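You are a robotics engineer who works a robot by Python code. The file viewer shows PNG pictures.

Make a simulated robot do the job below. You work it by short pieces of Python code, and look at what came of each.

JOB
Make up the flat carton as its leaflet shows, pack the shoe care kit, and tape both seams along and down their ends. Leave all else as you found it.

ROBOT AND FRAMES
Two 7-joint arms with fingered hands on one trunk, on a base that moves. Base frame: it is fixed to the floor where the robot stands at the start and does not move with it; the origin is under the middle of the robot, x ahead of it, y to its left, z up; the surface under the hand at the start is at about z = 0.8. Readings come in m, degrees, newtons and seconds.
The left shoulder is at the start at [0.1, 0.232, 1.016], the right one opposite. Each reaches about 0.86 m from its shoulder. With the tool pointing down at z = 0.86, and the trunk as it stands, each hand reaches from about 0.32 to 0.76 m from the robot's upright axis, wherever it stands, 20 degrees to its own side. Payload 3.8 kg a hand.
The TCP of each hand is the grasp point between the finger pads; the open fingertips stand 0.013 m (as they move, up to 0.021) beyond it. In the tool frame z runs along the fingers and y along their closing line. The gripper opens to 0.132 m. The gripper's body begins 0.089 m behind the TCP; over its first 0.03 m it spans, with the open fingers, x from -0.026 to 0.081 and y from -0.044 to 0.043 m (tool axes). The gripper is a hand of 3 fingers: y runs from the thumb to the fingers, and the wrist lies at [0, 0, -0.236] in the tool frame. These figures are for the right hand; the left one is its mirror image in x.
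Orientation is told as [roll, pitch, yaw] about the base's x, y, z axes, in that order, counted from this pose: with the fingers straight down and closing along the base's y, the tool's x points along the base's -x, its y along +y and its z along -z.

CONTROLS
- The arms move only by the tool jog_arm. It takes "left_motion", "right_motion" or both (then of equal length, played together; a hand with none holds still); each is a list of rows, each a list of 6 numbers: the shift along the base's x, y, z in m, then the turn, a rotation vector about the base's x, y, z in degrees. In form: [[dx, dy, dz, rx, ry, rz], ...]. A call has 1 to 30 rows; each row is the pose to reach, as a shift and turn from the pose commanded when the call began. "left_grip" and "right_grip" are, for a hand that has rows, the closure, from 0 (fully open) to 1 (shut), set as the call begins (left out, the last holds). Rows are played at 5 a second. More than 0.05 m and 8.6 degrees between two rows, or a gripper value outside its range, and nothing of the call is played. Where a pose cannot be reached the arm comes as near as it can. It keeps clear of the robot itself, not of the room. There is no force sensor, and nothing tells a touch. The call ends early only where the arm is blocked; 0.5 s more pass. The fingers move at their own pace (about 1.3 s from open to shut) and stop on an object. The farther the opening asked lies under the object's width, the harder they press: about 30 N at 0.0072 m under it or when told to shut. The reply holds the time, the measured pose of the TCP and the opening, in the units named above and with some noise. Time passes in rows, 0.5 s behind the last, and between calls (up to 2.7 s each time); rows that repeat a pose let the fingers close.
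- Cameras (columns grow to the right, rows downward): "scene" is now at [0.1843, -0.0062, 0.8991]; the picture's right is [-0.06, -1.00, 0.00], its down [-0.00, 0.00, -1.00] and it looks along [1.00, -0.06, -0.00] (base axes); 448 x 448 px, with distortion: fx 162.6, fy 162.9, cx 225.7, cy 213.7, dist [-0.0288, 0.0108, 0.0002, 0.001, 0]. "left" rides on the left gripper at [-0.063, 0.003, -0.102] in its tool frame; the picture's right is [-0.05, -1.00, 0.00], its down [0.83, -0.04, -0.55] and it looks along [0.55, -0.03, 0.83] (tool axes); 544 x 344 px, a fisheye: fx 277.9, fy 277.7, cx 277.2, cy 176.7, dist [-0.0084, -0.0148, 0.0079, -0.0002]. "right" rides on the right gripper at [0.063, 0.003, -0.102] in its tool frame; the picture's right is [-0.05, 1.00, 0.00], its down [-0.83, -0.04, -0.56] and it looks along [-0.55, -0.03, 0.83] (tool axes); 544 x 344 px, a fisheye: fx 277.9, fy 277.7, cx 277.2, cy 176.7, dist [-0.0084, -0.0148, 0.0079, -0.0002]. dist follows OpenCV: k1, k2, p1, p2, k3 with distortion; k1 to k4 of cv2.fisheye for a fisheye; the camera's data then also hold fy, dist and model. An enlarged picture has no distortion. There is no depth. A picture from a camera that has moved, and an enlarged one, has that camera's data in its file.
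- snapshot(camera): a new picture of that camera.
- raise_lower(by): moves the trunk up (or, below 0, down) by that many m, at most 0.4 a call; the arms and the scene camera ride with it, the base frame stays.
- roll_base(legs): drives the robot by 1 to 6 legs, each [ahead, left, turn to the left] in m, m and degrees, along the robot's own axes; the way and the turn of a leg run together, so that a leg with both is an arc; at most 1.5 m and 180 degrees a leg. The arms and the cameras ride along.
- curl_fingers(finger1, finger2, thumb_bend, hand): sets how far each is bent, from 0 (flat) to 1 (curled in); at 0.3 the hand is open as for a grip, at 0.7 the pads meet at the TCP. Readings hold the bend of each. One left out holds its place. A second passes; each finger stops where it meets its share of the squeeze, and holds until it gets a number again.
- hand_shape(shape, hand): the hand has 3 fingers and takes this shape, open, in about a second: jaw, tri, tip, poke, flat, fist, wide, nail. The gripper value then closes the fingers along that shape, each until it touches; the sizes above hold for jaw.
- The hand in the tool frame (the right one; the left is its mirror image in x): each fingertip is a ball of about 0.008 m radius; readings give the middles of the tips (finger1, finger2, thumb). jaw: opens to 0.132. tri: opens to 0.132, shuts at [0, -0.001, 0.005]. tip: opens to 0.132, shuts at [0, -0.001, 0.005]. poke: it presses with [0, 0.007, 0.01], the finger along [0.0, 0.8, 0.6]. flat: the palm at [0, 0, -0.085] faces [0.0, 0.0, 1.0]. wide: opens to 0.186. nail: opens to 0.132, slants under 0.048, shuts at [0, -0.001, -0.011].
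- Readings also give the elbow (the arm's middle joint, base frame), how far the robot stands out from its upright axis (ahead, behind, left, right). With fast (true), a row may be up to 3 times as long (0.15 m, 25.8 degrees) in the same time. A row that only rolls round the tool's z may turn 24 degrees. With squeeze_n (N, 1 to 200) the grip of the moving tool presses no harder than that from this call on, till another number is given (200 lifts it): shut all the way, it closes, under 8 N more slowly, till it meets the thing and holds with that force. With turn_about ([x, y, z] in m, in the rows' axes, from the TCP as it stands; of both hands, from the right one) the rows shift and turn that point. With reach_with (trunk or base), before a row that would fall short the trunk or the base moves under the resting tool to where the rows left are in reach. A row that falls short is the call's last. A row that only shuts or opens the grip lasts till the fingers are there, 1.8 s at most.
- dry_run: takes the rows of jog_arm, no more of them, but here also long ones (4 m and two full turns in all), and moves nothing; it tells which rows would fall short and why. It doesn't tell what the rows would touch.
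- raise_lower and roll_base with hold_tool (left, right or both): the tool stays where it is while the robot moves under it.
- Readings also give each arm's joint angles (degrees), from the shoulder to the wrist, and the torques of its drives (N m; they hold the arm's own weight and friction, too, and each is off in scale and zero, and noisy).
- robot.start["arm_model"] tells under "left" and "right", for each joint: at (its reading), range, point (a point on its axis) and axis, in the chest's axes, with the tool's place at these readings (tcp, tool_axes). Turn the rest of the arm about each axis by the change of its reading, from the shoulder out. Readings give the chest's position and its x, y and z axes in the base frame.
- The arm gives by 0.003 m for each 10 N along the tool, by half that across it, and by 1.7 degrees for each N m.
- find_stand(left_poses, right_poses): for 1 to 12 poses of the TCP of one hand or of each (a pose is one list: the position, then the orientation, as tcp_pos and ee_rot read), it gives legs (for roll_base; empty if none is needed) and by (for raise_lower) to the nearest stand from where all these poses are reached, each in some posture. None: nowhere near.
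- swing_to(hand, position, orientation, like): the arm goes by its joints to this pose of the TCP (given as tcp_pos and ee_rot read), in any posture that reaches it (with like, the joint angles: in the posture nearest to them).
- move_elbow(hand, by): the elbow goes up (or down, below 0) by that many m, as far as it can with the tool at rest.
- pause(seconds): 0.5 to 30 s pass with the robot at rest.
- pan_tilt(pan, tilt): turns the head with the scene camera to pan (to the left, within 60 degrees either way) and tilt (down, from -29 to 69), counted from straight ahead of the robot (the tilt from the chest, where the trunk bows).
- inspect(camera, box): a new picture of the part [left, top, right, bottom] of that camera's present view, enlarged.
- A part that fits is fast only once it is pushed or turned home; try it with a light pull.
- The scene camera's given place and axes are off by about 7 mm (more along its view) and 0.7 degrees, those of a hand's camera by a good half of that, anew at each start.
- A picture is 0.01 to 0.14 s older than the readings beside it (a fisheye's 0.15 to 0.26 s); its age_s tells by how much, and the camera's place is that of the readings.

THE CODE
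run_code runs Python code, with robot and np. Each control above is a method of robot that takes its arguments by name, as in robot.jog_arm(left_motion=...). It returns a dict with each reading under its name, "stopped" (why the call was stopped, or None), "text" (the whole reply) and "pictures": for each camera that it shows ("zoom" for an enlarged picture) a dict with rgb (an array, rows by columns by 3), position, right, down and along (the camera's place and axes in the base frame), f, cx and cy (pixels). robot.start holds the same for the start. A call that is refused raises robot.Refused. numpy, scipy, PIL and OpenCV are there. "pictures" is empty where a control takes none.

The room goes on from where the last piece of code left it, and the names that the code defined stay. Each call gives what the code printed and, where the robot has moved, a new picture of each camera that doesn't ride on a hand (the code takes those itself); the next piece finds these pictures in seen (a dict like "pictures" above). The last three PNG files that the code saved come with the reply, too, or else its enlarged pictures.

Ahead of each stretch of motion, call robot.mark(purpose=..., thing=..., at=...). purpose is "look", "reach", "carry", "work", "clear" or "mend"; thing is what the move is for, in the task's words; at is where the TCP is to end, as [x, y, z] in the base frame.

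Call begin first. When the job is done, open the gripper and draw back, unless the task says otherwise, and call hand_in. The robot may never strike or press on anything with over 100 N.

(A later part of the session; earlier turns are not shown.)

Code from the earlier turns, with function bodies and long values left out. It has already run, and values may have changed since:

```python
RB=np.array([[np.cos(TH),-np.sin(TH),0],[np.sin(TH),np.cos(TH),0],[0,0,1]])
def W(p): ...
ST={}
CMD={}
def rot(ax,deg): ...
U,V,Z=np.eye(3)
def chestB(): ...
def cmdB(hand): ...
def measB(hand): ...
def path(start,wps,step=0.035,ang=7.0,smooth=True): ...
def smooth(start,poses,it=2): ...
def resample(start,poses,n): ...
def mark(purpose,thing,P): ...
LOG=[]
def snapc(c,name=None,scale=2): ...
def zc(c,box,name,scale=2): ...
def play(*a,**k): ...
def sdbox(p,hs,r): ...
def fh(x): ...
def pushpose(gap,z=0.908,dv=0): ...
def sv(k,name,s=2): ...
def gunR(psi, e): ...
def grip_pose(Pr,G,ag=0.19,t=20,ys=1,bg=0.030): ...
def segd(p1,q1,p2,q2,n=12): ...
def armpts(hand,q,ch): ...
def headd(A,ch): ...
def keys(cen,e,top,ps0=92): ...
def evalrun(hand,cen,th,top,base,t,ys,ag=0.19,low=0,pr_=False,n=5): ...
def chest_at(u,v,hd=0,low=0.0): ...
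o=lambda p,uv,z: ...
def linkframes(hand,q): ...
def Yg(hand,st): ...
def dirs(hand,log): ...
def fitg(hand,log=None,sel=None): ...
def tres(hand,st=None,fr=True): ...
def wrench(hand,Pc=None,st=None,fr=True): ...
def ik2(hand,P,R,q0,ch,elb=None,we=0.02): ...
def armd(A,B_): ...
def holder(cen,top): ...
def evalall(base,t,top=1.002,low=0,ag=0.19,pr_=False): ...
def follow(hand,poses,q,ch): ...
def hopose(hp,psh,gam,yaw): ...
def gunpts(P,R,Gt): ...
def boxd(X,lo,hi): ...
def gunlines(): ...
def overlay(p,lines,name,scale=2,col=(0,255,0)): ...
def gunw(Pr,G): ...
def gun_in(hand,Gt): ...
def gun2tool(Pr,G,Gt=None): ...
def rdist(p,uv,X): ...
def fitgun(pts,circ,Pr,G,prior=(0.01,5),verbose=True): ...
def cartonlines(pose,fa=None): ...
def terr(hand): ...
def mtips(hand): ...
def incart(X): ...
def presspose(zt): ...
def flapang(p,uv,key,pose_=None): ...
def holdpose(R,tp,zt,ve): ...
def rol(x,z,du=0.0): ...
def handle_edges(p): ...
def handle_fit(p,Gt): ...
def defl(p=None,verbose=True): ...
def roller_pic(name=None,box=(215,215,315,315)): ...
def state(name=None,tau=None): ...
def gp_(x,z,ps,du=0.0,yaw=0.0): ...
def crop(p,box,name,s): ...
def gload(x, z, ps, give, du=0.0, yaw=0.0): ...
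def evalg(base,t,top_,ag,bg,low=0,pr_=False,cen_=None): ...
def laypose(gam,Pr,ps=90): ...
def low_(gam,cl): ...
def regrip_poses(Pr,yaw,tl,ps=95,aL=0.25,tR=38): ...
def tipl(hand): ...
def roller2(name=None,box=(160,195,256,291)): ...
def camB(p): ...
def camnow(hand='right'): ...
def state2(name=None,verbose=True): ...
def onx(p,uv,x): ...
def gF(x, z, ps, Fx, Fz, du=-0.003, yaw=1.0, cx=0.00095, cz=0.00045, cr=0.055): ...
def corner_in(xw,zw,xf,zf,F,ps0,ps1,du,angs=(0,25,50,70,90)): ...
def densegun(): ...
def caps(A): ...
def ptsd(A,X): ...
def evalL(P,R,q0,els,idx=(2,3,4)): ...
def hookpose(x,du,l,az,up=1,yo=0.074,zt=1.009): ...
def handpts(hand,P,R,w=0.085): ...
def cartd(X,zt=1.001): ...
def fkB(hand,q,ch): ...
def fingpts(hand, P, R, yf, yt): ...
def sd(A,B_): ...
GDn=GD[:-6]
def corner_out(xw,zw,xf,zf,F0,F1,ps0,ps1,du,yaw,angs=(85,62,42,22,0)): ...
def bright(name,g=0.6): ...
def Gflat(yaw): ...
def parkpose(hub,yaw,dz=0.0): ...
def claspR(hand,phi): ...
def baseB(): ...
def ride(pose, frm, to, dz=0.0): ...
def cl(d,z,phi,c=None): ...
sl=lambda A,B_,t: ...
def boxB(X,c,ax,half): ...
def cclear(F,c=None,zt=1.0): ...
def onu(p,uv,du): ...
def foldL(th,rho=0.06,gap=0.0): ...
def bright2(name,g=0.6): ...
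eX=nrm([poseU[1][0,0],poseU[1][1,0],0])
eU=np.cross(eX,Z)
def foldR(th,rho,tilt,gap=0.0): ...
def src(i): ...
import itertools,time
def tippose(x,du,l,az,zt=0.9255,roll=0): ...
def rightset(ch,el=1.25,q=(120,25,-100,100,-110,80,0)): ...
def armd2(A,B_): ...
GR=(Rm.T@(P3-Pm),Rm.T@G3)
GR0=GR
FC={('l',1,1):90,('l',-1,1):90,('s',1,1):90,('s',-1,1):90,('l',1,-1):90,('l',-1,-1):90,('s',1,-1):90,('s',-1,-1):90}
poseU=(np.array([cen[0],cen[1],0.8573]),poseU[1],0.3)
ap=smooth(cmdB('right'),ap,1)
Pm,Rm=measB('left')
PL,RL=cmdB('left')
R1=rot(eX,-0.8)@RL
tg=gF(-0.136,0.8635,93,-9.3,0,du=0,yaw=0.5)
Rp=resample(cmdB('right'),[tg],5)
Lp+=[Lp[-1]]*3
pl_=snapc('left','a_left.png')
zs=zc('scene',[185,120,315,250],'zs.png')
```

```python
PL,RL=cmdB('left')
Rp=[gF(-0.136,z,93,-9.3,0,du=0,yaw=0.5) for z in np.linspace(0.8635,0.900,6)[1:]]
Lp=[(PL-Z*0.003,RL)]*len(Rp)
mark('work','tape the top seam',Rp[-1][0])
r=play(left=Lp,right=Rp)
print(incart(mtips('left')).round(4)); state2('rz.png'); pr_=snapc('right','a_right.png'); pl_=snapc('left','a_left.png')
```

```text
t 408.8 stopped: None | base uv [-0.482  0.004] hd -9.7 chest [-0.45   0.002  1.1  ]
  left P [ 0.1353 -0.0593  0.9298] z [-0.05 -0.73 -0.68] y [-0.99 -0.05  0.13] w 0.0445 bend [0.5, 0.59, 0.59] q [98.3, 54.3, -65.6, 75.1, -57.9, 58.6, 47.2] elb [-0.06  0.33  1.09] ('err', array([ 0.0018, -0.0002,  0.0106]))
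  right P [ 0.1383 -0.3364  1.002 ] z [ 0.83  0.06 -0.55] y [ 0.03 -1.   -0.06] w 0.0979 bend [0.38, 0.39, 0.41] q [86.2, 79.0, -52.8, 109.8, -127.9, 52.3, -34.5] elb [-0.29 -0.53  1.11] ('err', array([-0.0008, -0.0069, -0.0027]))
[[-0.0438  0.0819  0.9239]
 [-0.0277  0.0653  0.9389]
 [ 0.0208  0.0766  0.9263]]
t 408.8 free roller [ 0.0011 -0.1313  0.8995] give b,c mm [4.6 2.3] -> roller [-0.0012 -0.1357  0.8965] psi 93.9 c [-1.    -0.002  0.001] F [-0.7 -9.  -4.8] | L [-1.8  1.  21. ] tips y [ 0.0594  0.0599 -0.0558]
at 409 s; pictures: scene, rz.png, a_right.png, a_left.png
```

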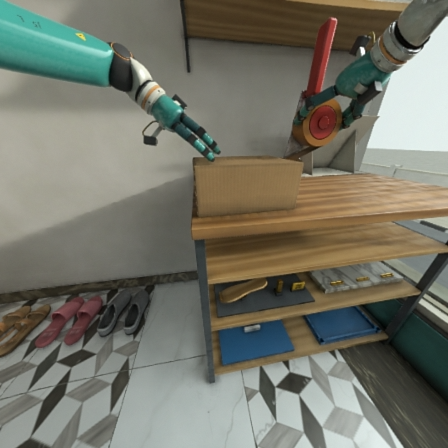

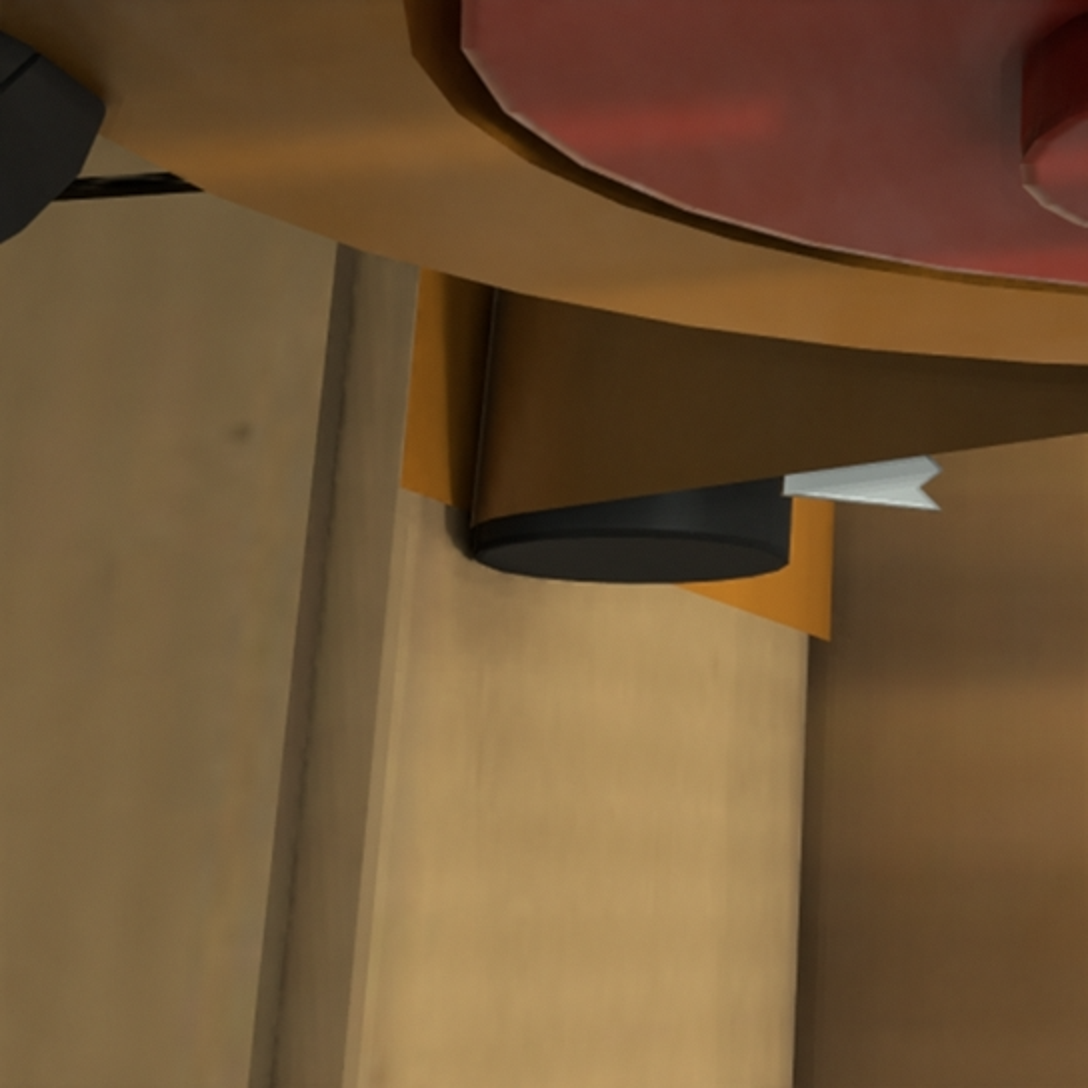

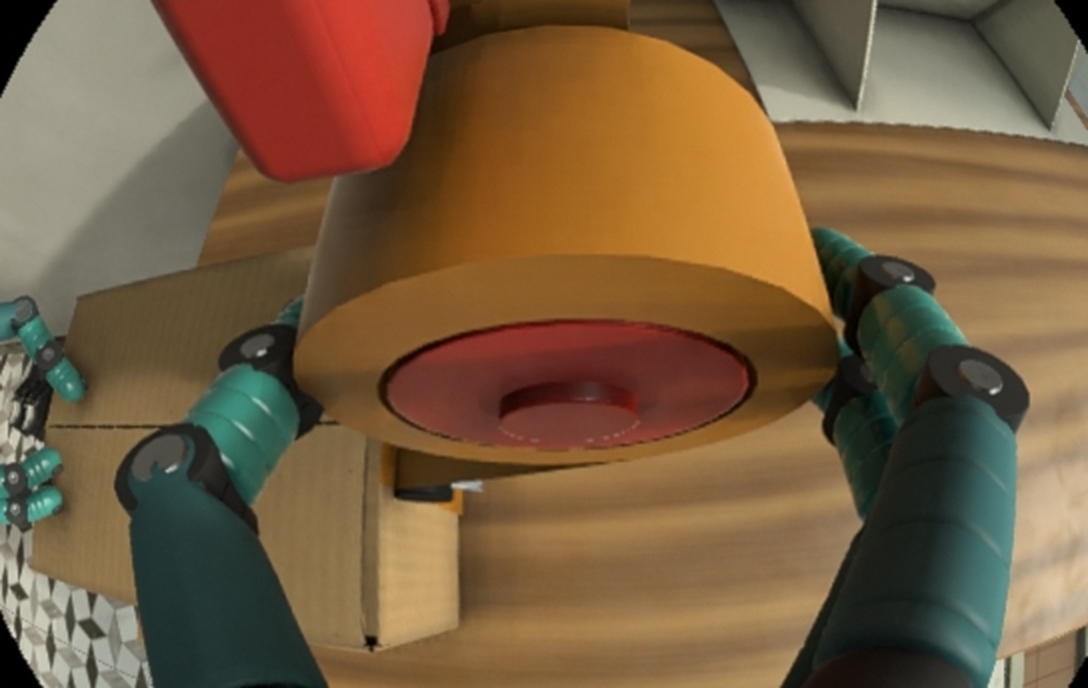

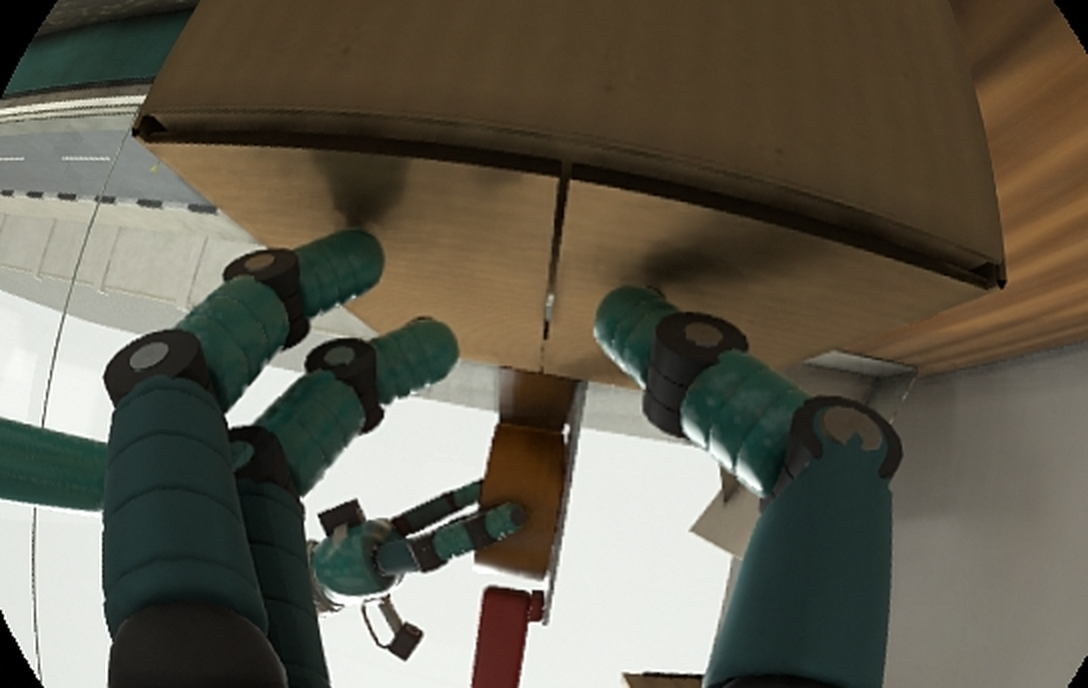

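```python
Rp=[gF(-0.136,0.907,93,-9.3,0,du=0,yaw=0.5)]+corner_in(-0.124,0.9135,-0.119,0.9175,9.5,93,90,0.0)
Rp+=[gF(x,0.929,90,0,10,du=0.0,yaw=0) for x in(-0.108,-0.096,-0.084)]
for p_ in Rp: print(incart(p_[0]+p_[1]@GR0[0])[0].round(4))
mark('work','tape the top seam',Rp[-1][0])
r=play(right=Rp)
print(incart(mtips('left')).round(4)); state2('rz.png'); pr_=snapc('right','a_right.png'); pl_=snapc('left','a_left.png')
```

```text
[ 0.     -0.1206  0.911 ]
[ 0.     -0.1203  0.9176]
[ 0.     -0.122   0.9195]
[ 0.     -0.1238  0.9205]
[ 0.     -0.1201  0.9245]
[ 0.     -0.1212  0.9237]
[ 0.     -0.1104  0.9229]
[ 0.     -0.0984  0.9229]
[ 0.     -0.0864  0.9229]
t 411.1 stopped: None | base uv [-0.482  0.004] hd -9.7 chest [-4.51e-01  1.00e-03  1.10e+00]
  right P [ 0.1369 -0.2808  1.0347] z [ 0.84  0.01 -0.55] y [ 0.03 -1.    0.03] w 0.0977 bend [0.39, 0.39, 0.41] q [93.7, 71.7, -53.5, 113.2, -132.3, 66.5, -31.5] elb [-0.25 -0.5   1.12] ('err', array([-0.0002, -0.0001,  0.0021]))
[[-0.0449  0.0821  0.9244]
 [-0.0304  0.0653  0.9392]
 [ 0.0193  0.0769  0.9257]]
t 411.1 free roller [ 0.0013 -0.0844  0.9255] give b,c mm [ 0.8 -0.2] -> roller [ 0.0015 -0.0852  0.9251] psi 88.6 c [-1.     0.003 -0.006] F [ 1.  -0.2  1.6] | L [-1.4 -0.9 20.4] tips y [ 0.0593  0.0579 -0.0571]
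at 411 s; pictures: scene, rz.png, a_right.png, a_left.png
```

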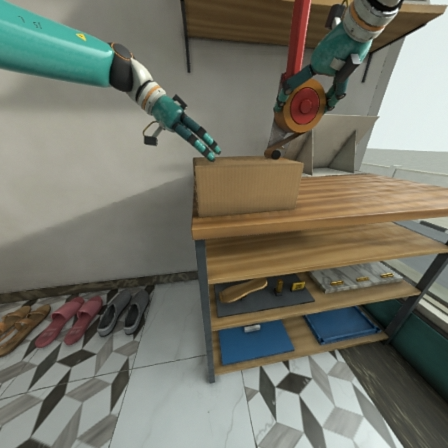

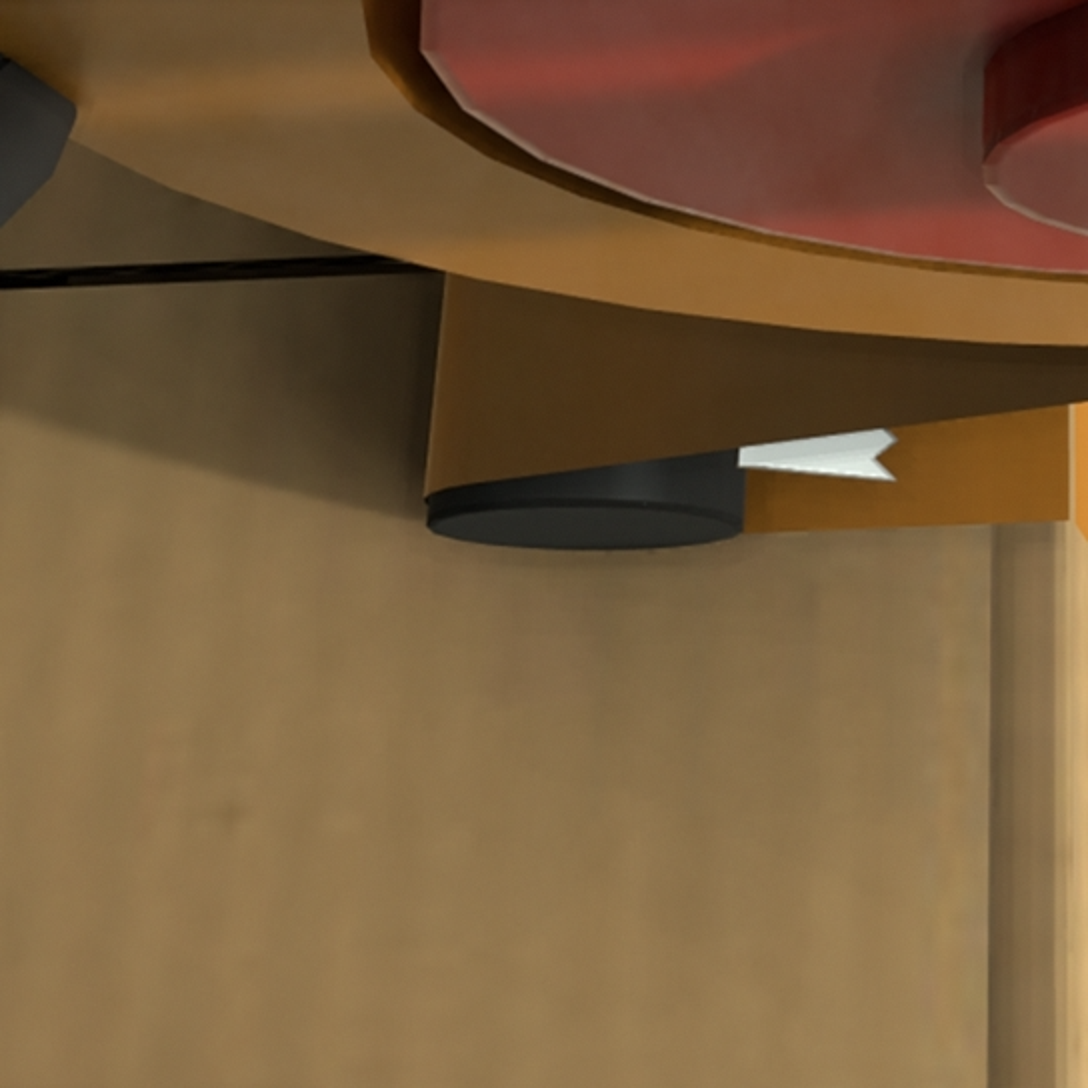

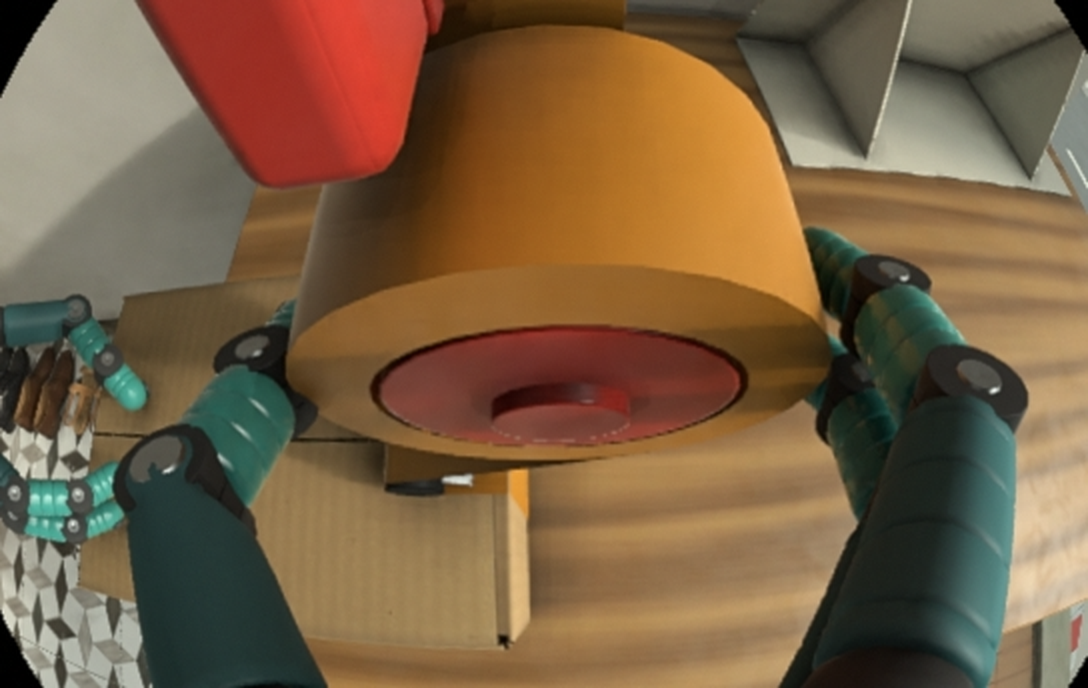

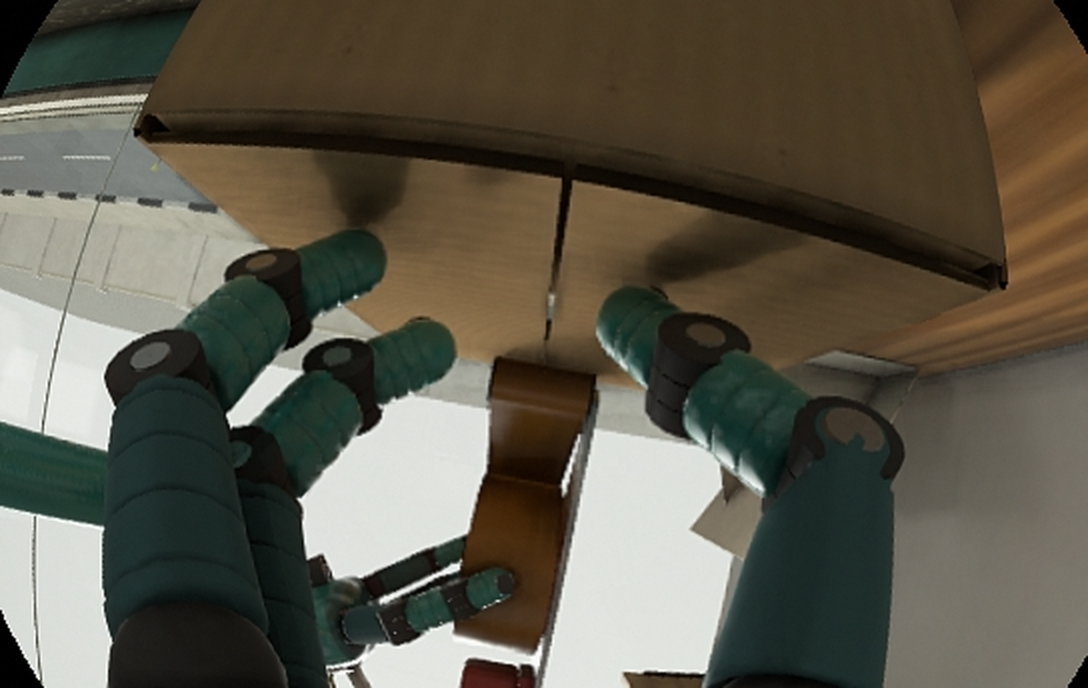

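```python
z1=zc('right',[215,218,275,278],'z1.png'); bright('z1.png',0.7)
z2=zc('scene',[258,135,308,185],'z2.png'); bright('z2.png',0.7)
z3=zc('left',[235,160,310,235],'z3.png'); bright('z3.png',0.6)
```

```text
at 411 s; pictures: z1.png, z2.png, z3.png
```

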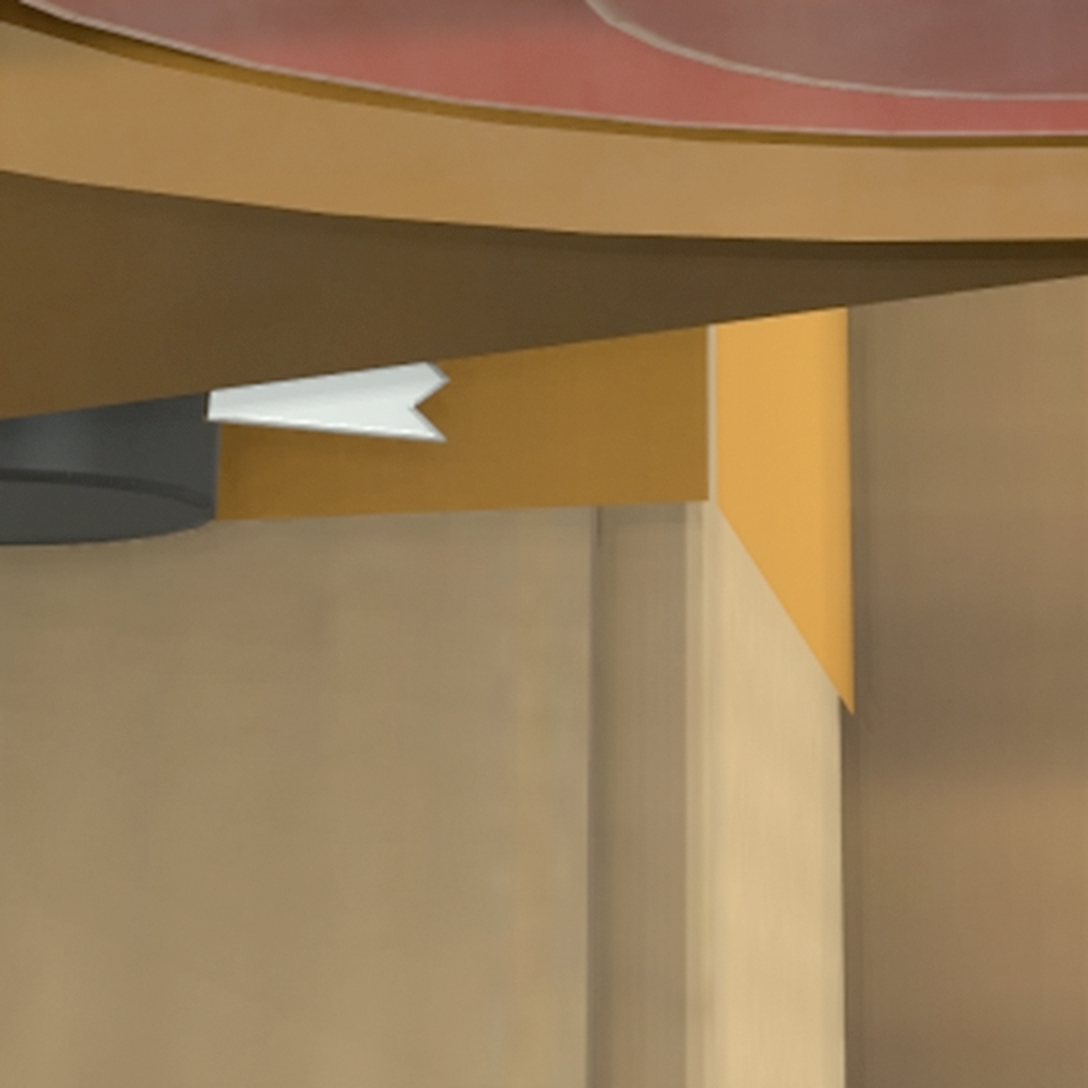

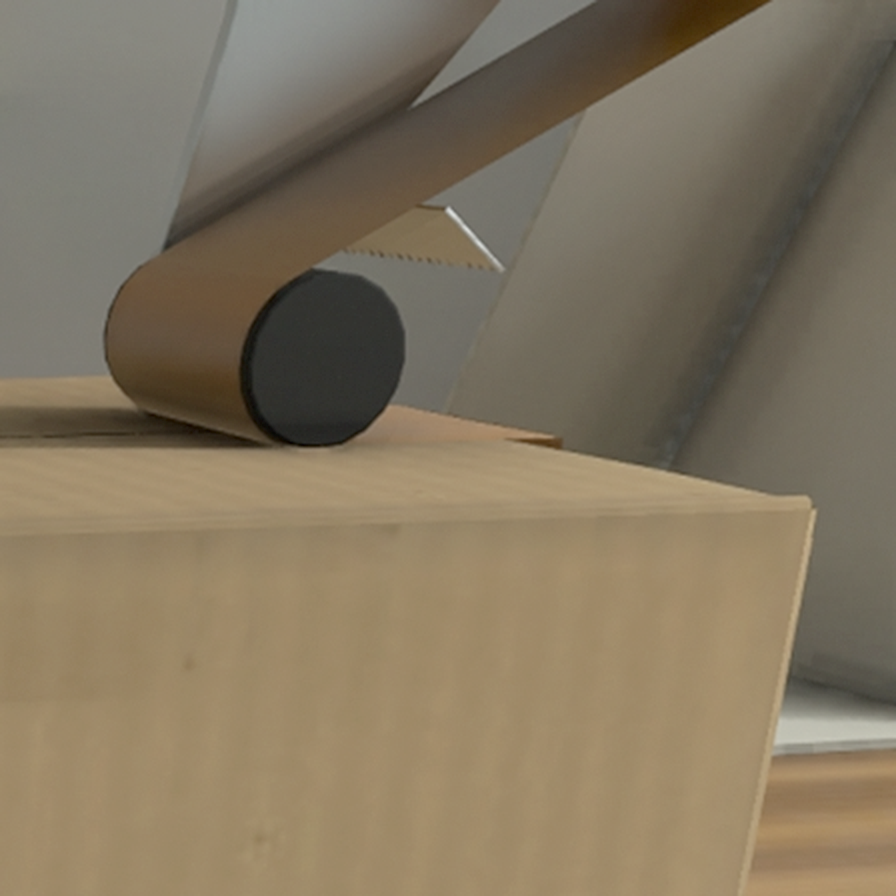

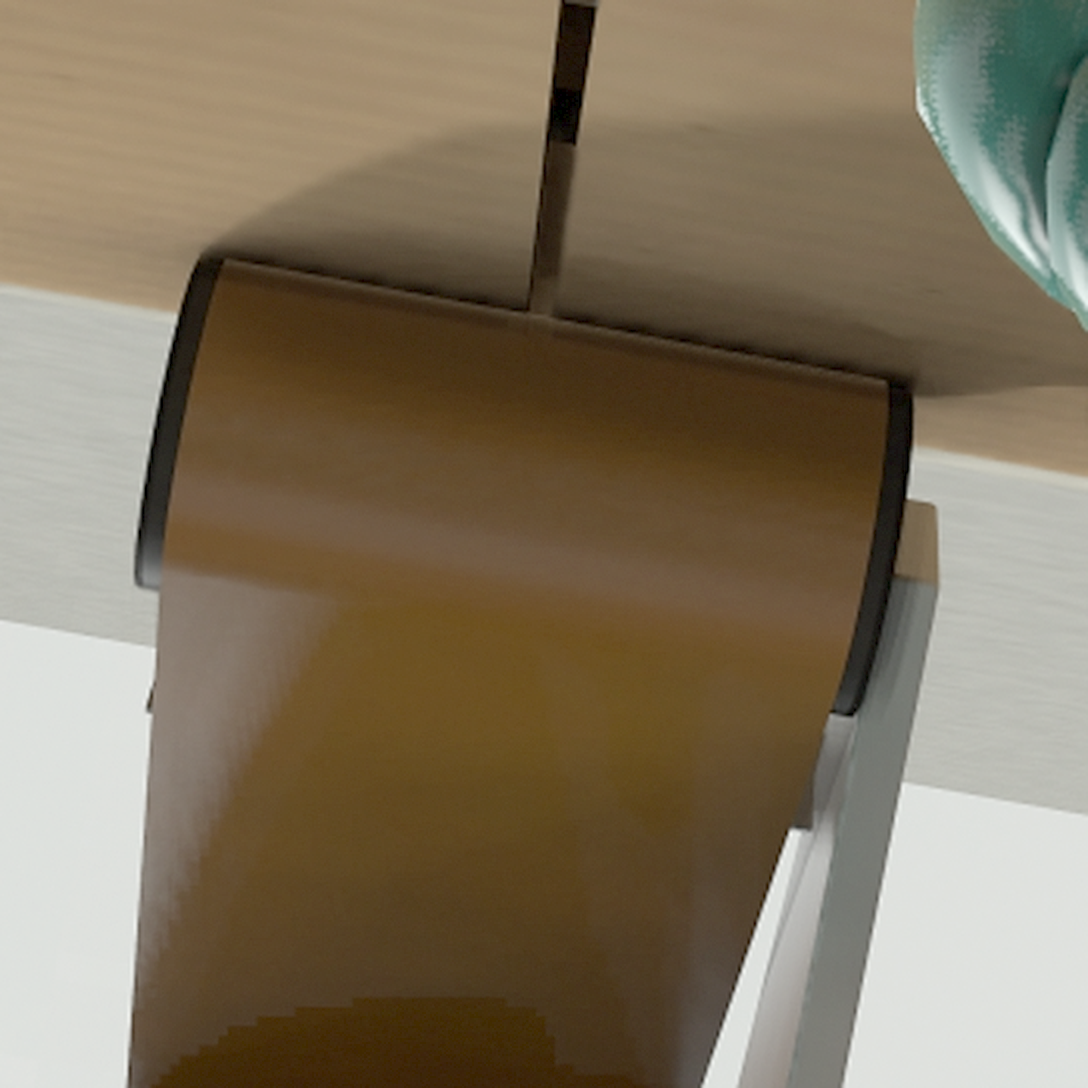

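```python
Rp=[gF(-0.082,0.9255,90.5,0,10,du=-0.001,yaw=0)]+[gF(x,0.9255,90.5,0,10,du=-0.001,yaw=0) for x in np.linspace(-0.082,0.030,8)[1:]]
FL=fingpts('left',*measB('left'),0.04,0.023)
P,R=Rp[-1]; print(sd(FL,np.r_[fingpts('right',P,R,0.058,0.058),np.c_[P+R@GR[0]+GDn@(R@GR[1]).T,np.full(len(GDn),0.002)]]))
mark('work','tape the top seam',Rp[-1][0])
r=play(right=Rp)
print(incart(mtips('left')).round(4)); state2('rz.png'); pr_=snapc('right','a_right.png'); z2=zc('scene',[190,115,310,235],'z2.png'); bright('z2.png',0.7)
```

```text
0.024538642438789823
t 413.2 stopped: None | base uv [-0.482  0.004] hd -9.7 chest [-0.453  0.002  1.101]
  right P [ 0.1321 -0.168   1.0334] z [ 0.84  0.01 -0.55] y [ 0.02 -1.    0.01] w 0.0977 bend [0.39, 0.4, 0.41] q [100.2, 55.5, -57.5, 113.6, -139.8, 79.9, -21.0] elb [-0.19 -0.43  1.1 ] ('err', array([-0.0008, -0.0003,  0.0049]))
[[-0.0439  0.0832  0.9247]
 [-0.0298  0.0669  0.9397]
 [ 0.0197  0.0777  0.9254]]
t 413.2 free roller [1.000e-04 2.990e-02 9.257e-01] give b,c mm [ 0.  -0.5] -> roller [5.000e-04 2.990e-02 9.257e-01] psi 89.5 c [-1.     0.006 -0.007] F [ 0.1 -0.9  8. ] | L [-1.  -1.6 18.4] tips y [ 0.0593  0.0579 -0.0571]
at 413 s; pictures: scene, rz.png, a_right.png, z2.png
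```

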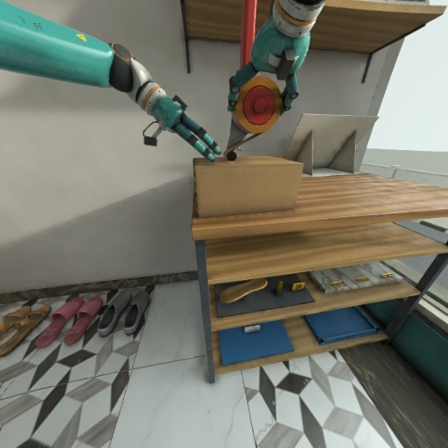

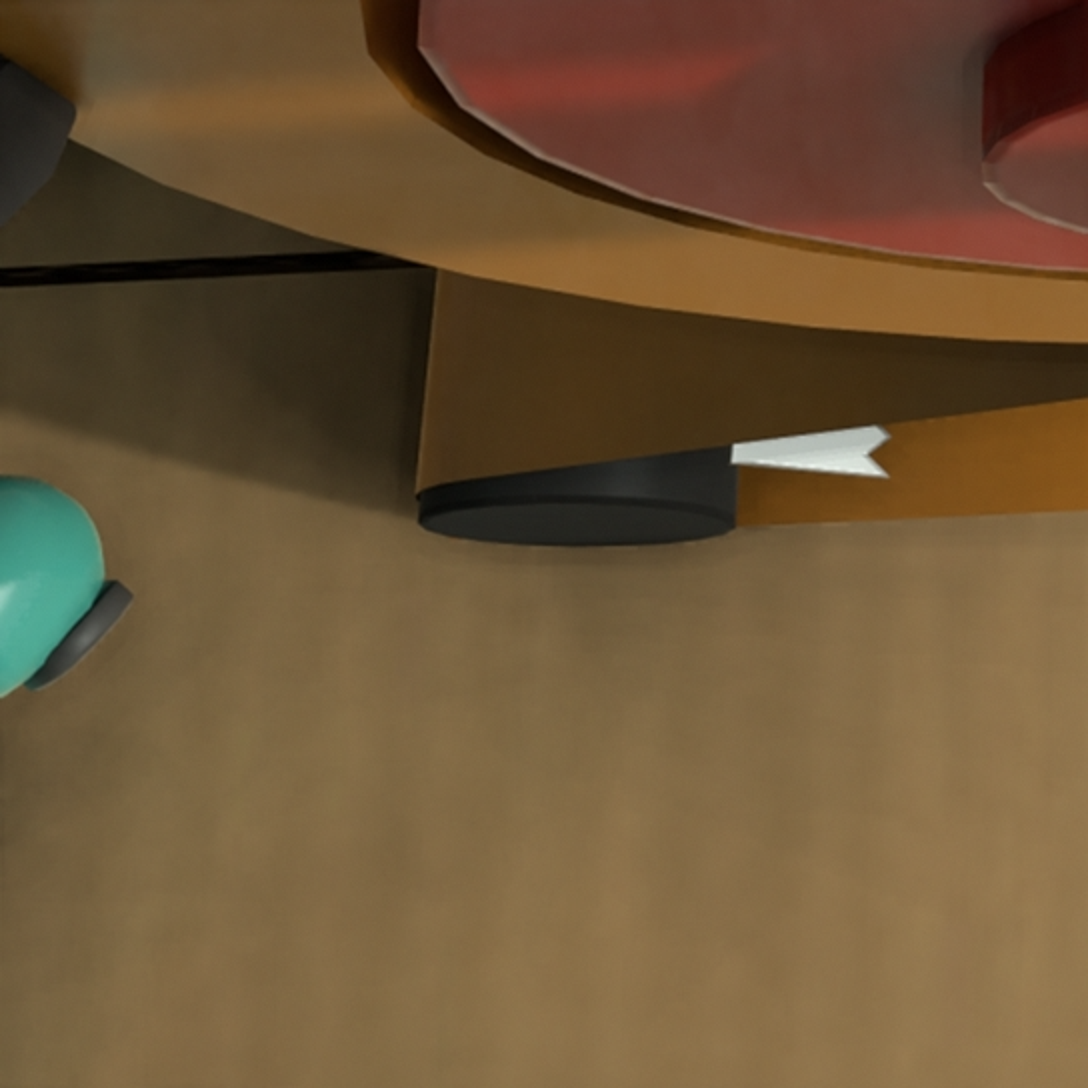

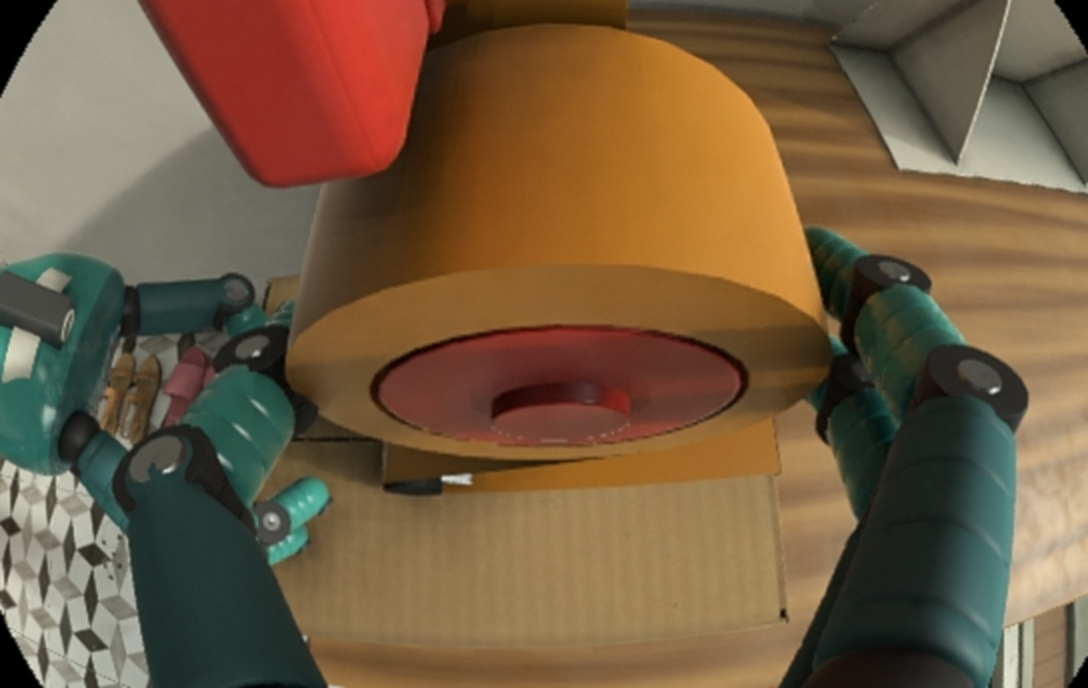

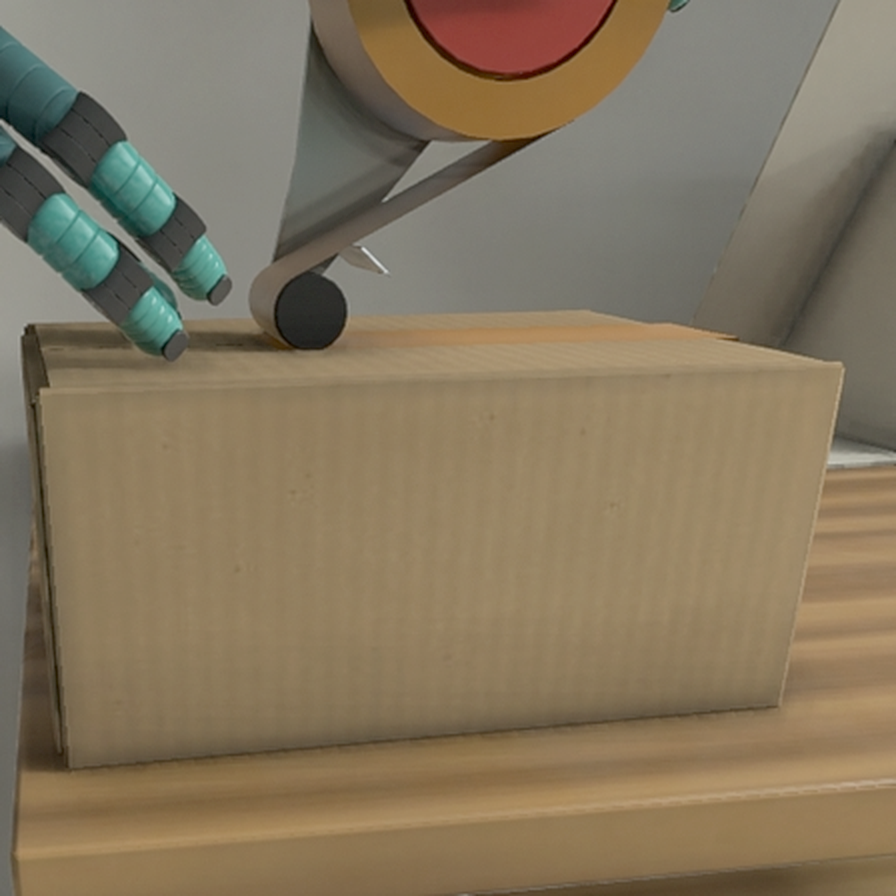

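```python
ch=chestB(); qR=np.array(ST['right_joint angles']); AR=armpts('right',qR,ch)
PRm,RRm=measB('right'); RNOW=np.r_[fingpts('right',PRm,RRm,0.058,0.058),np.c_[PRm+RRm@GR[0]+GDn@(RRm@GR[1]).T,np.full(len(GDn),0.002)]]
BR=tippose(-0.075,-0.06,77,-28,0.9245)
sB=ik2('left',*BR,[60,5,-50,96,-15,-65,-35],ch,elb=0.89,we=0.01); print(sB['q'],sB['A']['el'].round(2),'da',armd2(sB['A'],AR),'dr',sd(fingpts('left',*BR,0.012,0.012),RNOW),headd(sB['A'],ch))
PL,RL=cmdB('left'); res=[]
for dA,dB in itertools.product([(0.05,0,0.04),(0.08,-0.02,0.05),(0.11,-0.04,0.05)],[(0.20,0,0.03),(0.25,0,0.03),(0.22,-0.04,0.03),(0.17,-0.05,0.03),(0.28,-0.02,0.03)]):
    A_=(PL+eX*dA[0]+eU*dA[1]+Z*dA[2],RL); B_=(BR[0]+eX*dB[0]+eU*dB[1]+Z*dB[2],BR[1])
    s0=ik2('left',*A_,ST['left_joint angles'],ch,elb=1.09,we=0.005); s1=ik2('left',*B_,[55,30,-50,115,-10,-60,-35],ch,elb=0.90,we=0.01)
    m=[]
    for t in np.linspace(0,1,11):
        q=s0['q']*(1-t)+s1['q']*t; P,R=fkB('left',q,ch); A=armpts('left',q,ch); F=fingpts('left',P,R,0.03,0.03)
        m.append((cclear(F,zt=0.918),sd(F,RNOW),armd2(A,AR),headd(A,ch),P[2]))
    m=np.array(m); print(dA,dB,s0['q'],s1['q'],s1['ep'],m.min(0).round(3),m[:,4].max().round(3))
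```

```text
[ 70.  15. -50. 105. -17. -72. -31.] [-0.13  0.19  0.89] da 0.0438831939884991 dr 0.033475436152903604 0.07038900756396635
(0.05, 0, 0.04) (0.2, 0, 0.03) [ 97.  61. -62.  78. -56.  64.  46.] [ 54.  45. -34. 135.  -0. -70. -36.] 0.0 [ 0.024 -0.013  0.045  0.073  0.957] 1.076
(0.05, 0, 0.04) (0.25, 0, 0.03) [ 97.  61. -62.  78. -56.  64.  46.] [ 45.  50. -24. 138.   5. -64. -40.] 0.0 [ 0.024 -0.015  0.07   0.107  0.957] 1.08
(0.05, 0, 0.04) (0.22, -0.04, 0.03) [ 97.  61. -62.  78. -56.  64.  46.] [ 48.  45. -32. 143.  -2. -74. -38.] 0.0001 [ 0.024 -0.017  0.047  0.057  0.957] 1.071
(0.05, 0, 0.04) (0.17, -0.05, 0.03) [ 97.  61. -62.  78. -56.  64.  46.] [ 57.  39. -42. 140.  -8. -81. -34.] 0.0 [ 0.024 -0.025  0.019  0.017  0.957] 1.07
(0.05, 0, 0.04) (0.28, -0.02, 0.03) [ 97.  61. -62.  78. -56.  64.  46.] [ 37.  52. -18. 143.   7. -63. -42.] 0.0001 [ 0.024 -0.012  0.08   0.113  0.957] 1.075
(0.08, -0.02, 0.05) (0.2, 0, 0.03) [ 94.  67. -59.  85. -56.  64.  48.] [ 54.  45. -34. 135.  -0. -70. -36.] 0.0 [ 0.03  -0.015  0.059  0.073  0.965] 1.084
(0.08, -0.02, 0.05) (0.25, 0, 0.03) [ 94.  67. -59.  85. -56.  64.  48.] [ 45.  50. -24. 138.   5. -64. -40.] 0.0 [ 0.043 -0.004  0.084  0.107  0.965] 1.087
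(0.08, -0.02, 0.05) (0.22, -0.04, 0.03) [ 94.  67. -59.  85. -56.  64.  48.] [ 48.  45. -32. 143.  -2. -74. -38.] 0.0001 [ 0.032 -0.01   0.062  0.057  0.965] 1.079
(0.08, -0.02, 0.05) (0.17, -0.05, 0.03) [ 94.  67. -59.  85. -56.  64.  48.] [ 57.  39. -42. 140.  -8. -81. -34.] 0.0 [ 0.042 -0.03   0.034  0.017  0.965] 1.078
(0.08, -0.02, 0.05) (0.28, -0.02, 0.03) [ 94.  67. -59.  85. -56.  64.  48.] [ 37.  52. -18. 143.   7. -63. -42.] 0.0001 [0.043 0.005 0.094 0.113 0.965] 1.083
(0.11, -0.04, 0.05) (0.2, 0, 0.03) [ 91.  73. -57.  92. -54.  63.  48.] [ 54.  45. -34. 135.  -0. -70. -36.] 0.0 [ 0.03  -0.002  0.072  0.073  0.969] 1.087
(0.11, -0.04, 0.05) (0.25, 0, 0.03) [ 91.  73. -57.  92. -54.  63.  48.] [ 45.  50. -24. 138.   5. -64. -40.] 0.0 [0.045 0.017 0.098 0.107 0.971] 1.09
(0.11, -0.04, 0.05) (0.22, -0.04, 0.03) [ 91.  73. -57.  92. -54.  63.  48.] [ 48.  45. -32. 143.  -2. -74. -38.] 0.0001 [ 0.032 -0.     0.076  0.057  0.966] 1.081
(0.11, -0.04, 0.05) (0.17, -0.05, 0.03) [ 91.  73. -57.  92. -54.  63.  48.] [ 57.  39. -42. 140.  -8. -81. -34.] 0.0 [ 0.042 -0.016  0.05   0.017  0.971] 1.08
(0.11, -0.04, 0.05) (0.28, -0.02, 0.03) [ 91.  73. -57.  92. -54.  63.  48.] [ 37.  52. -18. 143.   7. -63. -42.] 0.0001 [0.055 0.024 0.108 0.113 0.965] 1.086
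at 413 s; pictures: none, as the robot has not moved
```

```python
for dA,dB in itertools.product([(0.14,-0.05,0.045),(0.16,-0.08,0.045),(0.13,-0.10,0.045)],[(0.22,0.01,0.03),(0.26,0.02,0.03),(0.24,0.0,0.02)]):
    A_=(PL+eX*dA[0]+eU*dA[1]+Z*dA[2],RL); B_=(BR[0]+eX*dB[0]+eU*dB[1]+Z*dB[2],BR[1])
    s1=ik2('left',*B_,[55,30,-50,115,-10,-60,-35],ch,elb=0.90,we=0.01)
    for elA in(1.09,1.16):
        s0=ik2('left',*A_,ST['left_joint angles'],ch,elb=elA,we=0.005); m=[]
        for t in np.linspace(0,1,11):
            q=s0['q']*(1-t)+s1['q']*t; P,R=fkB('left',q,ch); A=armpts('left',q,ch); F=fingpts('left',P,R,0.03,0.03)
            m.append((cclear(F,zt=0.918),sd(F,RNOW),armd2(A,AR),headd(A,ch),P[2]))
        m=np.array(m); print(dA,dB,s0['q'],s1['q'],s1['ep'],m.min(0).round(3),m[:,4].max().round(3))
```

```text
(0.14, -0.05, 0.045) (0.22, 0.01, 0.03) [ 87.  78. -55.  94. -52.  64.  45.] [ 51.  47. -30. 135.   2. -66. -38.] 0.0 [0.033 0.014 0.1   0.09  0.964] 1.082
(0.14, -0.05, 0.045) (0.22, 0.01, 0.03) [ 93.  80. -64.  95. -48.  61.  42.] [ 51.  47. -30. 135.   2. -66. -38.] 0.0 [0.033 0.01  0.093 0.09  0.963] 1.072
(0.14, -0.05, 0.045) (0.26, 0.02, 0.03) [ 87.  78. -55.  94. -52.  64.  45.] [ 44.  51. -22. 135.   8. -60. -41.] 0.0 [0.047 0.034 0.122 0.113 0.964] 1.082
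(0.14, -0.05, 0.045) (0.26, 0.02, 0.03) [ 93.  80. -64.  95. -48.  61.  42.] [ 44.  51. -22. 135.   8. -60. -41.] 0.0 [0.047 0.027 0.114 0.113 0.963] 1.072
(0.14, -0.05, 0.045) (0.24, 0.0, 0.02) [ 87.  78. -55.  94. -52.  64.  45.] [ 46.  49. -28. 137.   2. -64. -38.] 0.0 [0.025 0.024 0.11  0.095 0.957] 1.069
(0.14, -0.05, 0.045) (0.24, 0.0, 0.02) [ 93.  80. -64.  95. -48.  61.  42.] [ 46.  49. -28. 137.   2. -64. -38.] 0.0 [0.025 0.022 0.104 0.095 0.957] 1.059
(0.16, -0.08, 0.045) (0.22, 0.01, 0.03) [ 82.  84. -51. 102. -51.  62.  45.] [ 51.  47. -30. 135.   2. -66. -38.] 0.0 [0.033 0.03  0.112 0.09  0.968] 1.086
(0.16, -0.08, 0.045) (0.22, 0.01, 0.03) [ 93.  86. -66. 102. -45.  57.  41.] [ 51.  47. -30. 135.   2. -66. -38.] 0.0 [0.033 0.02  0.099 0.09  0.968] 1.07
(0.16, -0.08, 0.045) (0.26, 0.02, 0.03) [ 82.  84. -51. 102. -51.  62.  45.] [ 44.  51. -22. 135.   8. -60. -41.] 0.0 [0.047 0.05  0.135 0.114 0.964] 1.086
(0.16, -0.08, 0.045) (0.26, 0.02, 0.03) [ 93.  86. -66. 102. -45.  57.  41.] [ 44.  51. -22. 135.   8. -60. -41.] 0.0 [0.047 0.036 0.12  0.113 0.964] 1.071
(0.16, -0.08, 0.045) (0.24, 0.0, 0.02) [ 82.  84. -51. 102. -51.  62.  45.] [ 46.  49. -28. 137.   2. -64. -38.] 0.0 [0.025 0.041 0.124 0.095 0.957] 1.073
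(0.16, -0.08, 0.045) (0.24, 0.0, 0.02) [ 93.  86. -66. 102. -45.  57.  41.] [ 46.  49. -28. 137.   2. -64. -38.] 0.0 [0.025 0.032 0.112 0.095 0.957] 1.057
(0.13, -0.1, 0.045) (0.22, 0.01, 0.03) [ 83.  82. -52. 107. -54.  58.  52.] [ 51.  47. -30. 135.   2. -66. -38.] 0.0 [0.033 0.03  0.104 0.09  0.964] 1.094
(0.13, -0.1, 0.045) (0.22, 0.01, 0.03) [ 94.  85. -67. 108. -48.  53.  47.] [ 51.  47. -30. 135.   2. -66. -38.] 0.0 [0.033 0.023 0.093 0.09  0.963] 1.078
(0.13, -0.1, 0.045) (0.26, 0.02, 0.03) [ 83.  82. -52. 107. -54.  58.  52.] [ 44.  51. -22. 135.   8. -60. -41.] 0.0 [0.047 0.049 0.124 0.114 0.964] 1.093
(0.13, -0.1, 0.045) (0.26, 0.02, 0.03) [ 94.  85. -67. 108. -48.  53.  47.] [ 44.  51. -22. 135.   8. -60. -41.] 0.0 [0.047 0.035 0.111 0.113 0.963] 1.078
(0.13, -0.1, 0.045) (0.24, 0.0, 0.02) [ 83.  82. -52. 107. -54.  58.  52.] [ 46.  49. -28. 137.   2. -64. -38.] 0.0 [0.025 0.041 0.114 0.095 0.957] 1.081
(0.13, -0.1, 0.045) (0.24, 0.0, 0.02) [ 94.  85. -67. 108. -48.  53.  47.] [ 46.  49. -28. 137.   2. -64. -38.] 0.0 [0.025 0.028 0.103 0.095 0.957] 1.065
at 413 s; pictures: none, as the robot has not moved
```

```python
A_=(PL+eX*0.16-eU*0.09+Z*0.05,RL); B_=(BR[0]+eX*0.25+eU*0.01+Z*0.03,BR[1])
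Lp=path((PL,RL),[(PL+Z*0.022+eX*0.004,RL,0.022),(PL+Z*0.042+eX*0.04-eU*0.01,RL,0.042),(A_[0],RL,0.045)]); Lp=Lp[:1]+smooth(Lp[0],Lp[1:],1)
mark('clear','long flaps',A_[0])
r=play(left=Lp,lg=0.95)
state2(); pl_=snapc('left','a_left.png')
ch=chestB(); AR=armpts('right',np.array(ST['right_joint angles']),ch); q0=np.array(ST['left_joint angles'])
s1=ik2('left',*B_,[55,30,-50,115,-10,-60,-35],ch,elb=0.90,we=0.01); m=[]
for t in np.linspace(0,1,11):
    q=q0*(1-t)+s1['q']*t; P,R=fkB('left',q,ch); A=armpts('left',q,ch); F=fingpts('left',P,R,0.015,0.015)
    m.append((cclear(F,zt=0.918),sd(F,RNOW),armd2(A,AR),headd(A,ch),P[2]))
print(s1['q'],np.array(m).min(0).round(3))
```

```text
t 415.3 stopped: None | base uv [-0.482  0.004] hd -9.7 chest [-4.500e-01  1.000e-03  1.101e+00]
  left P [0.0384 0.0964 0.9727] z [-0.06 -0.72 -0.69] y [-0.99 -0.04  0.13] w 0.0094 bend [0.67, 0.67, 0.67] q [87.0, 86.9, -57.3, 105.4, -48.0, 59.0, 45.2] elb [-0.16  0.47  1.14] ('err', array([-0.0005, -0.0019,  0.0035]))
t 415.3 free roller [5.000e-04 3.080e-02 9.254e-01] give b,c mm [ 0.  -0.6] -> roller [0.0011 0.0308 0.9254] psi 89.7 c [-1.     0.005 -0.006] F [1.3 0.1 6.9] | L [0.1 0.7 0.5] tips y [ 0.0593  0.0579 -0.0571]
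[ 45.  50. -24. 137.   6. -63. -40.] [0.048 0.043 0.121 0.11  0.965]
at 415 s; pictures: scene, a_left.png
```

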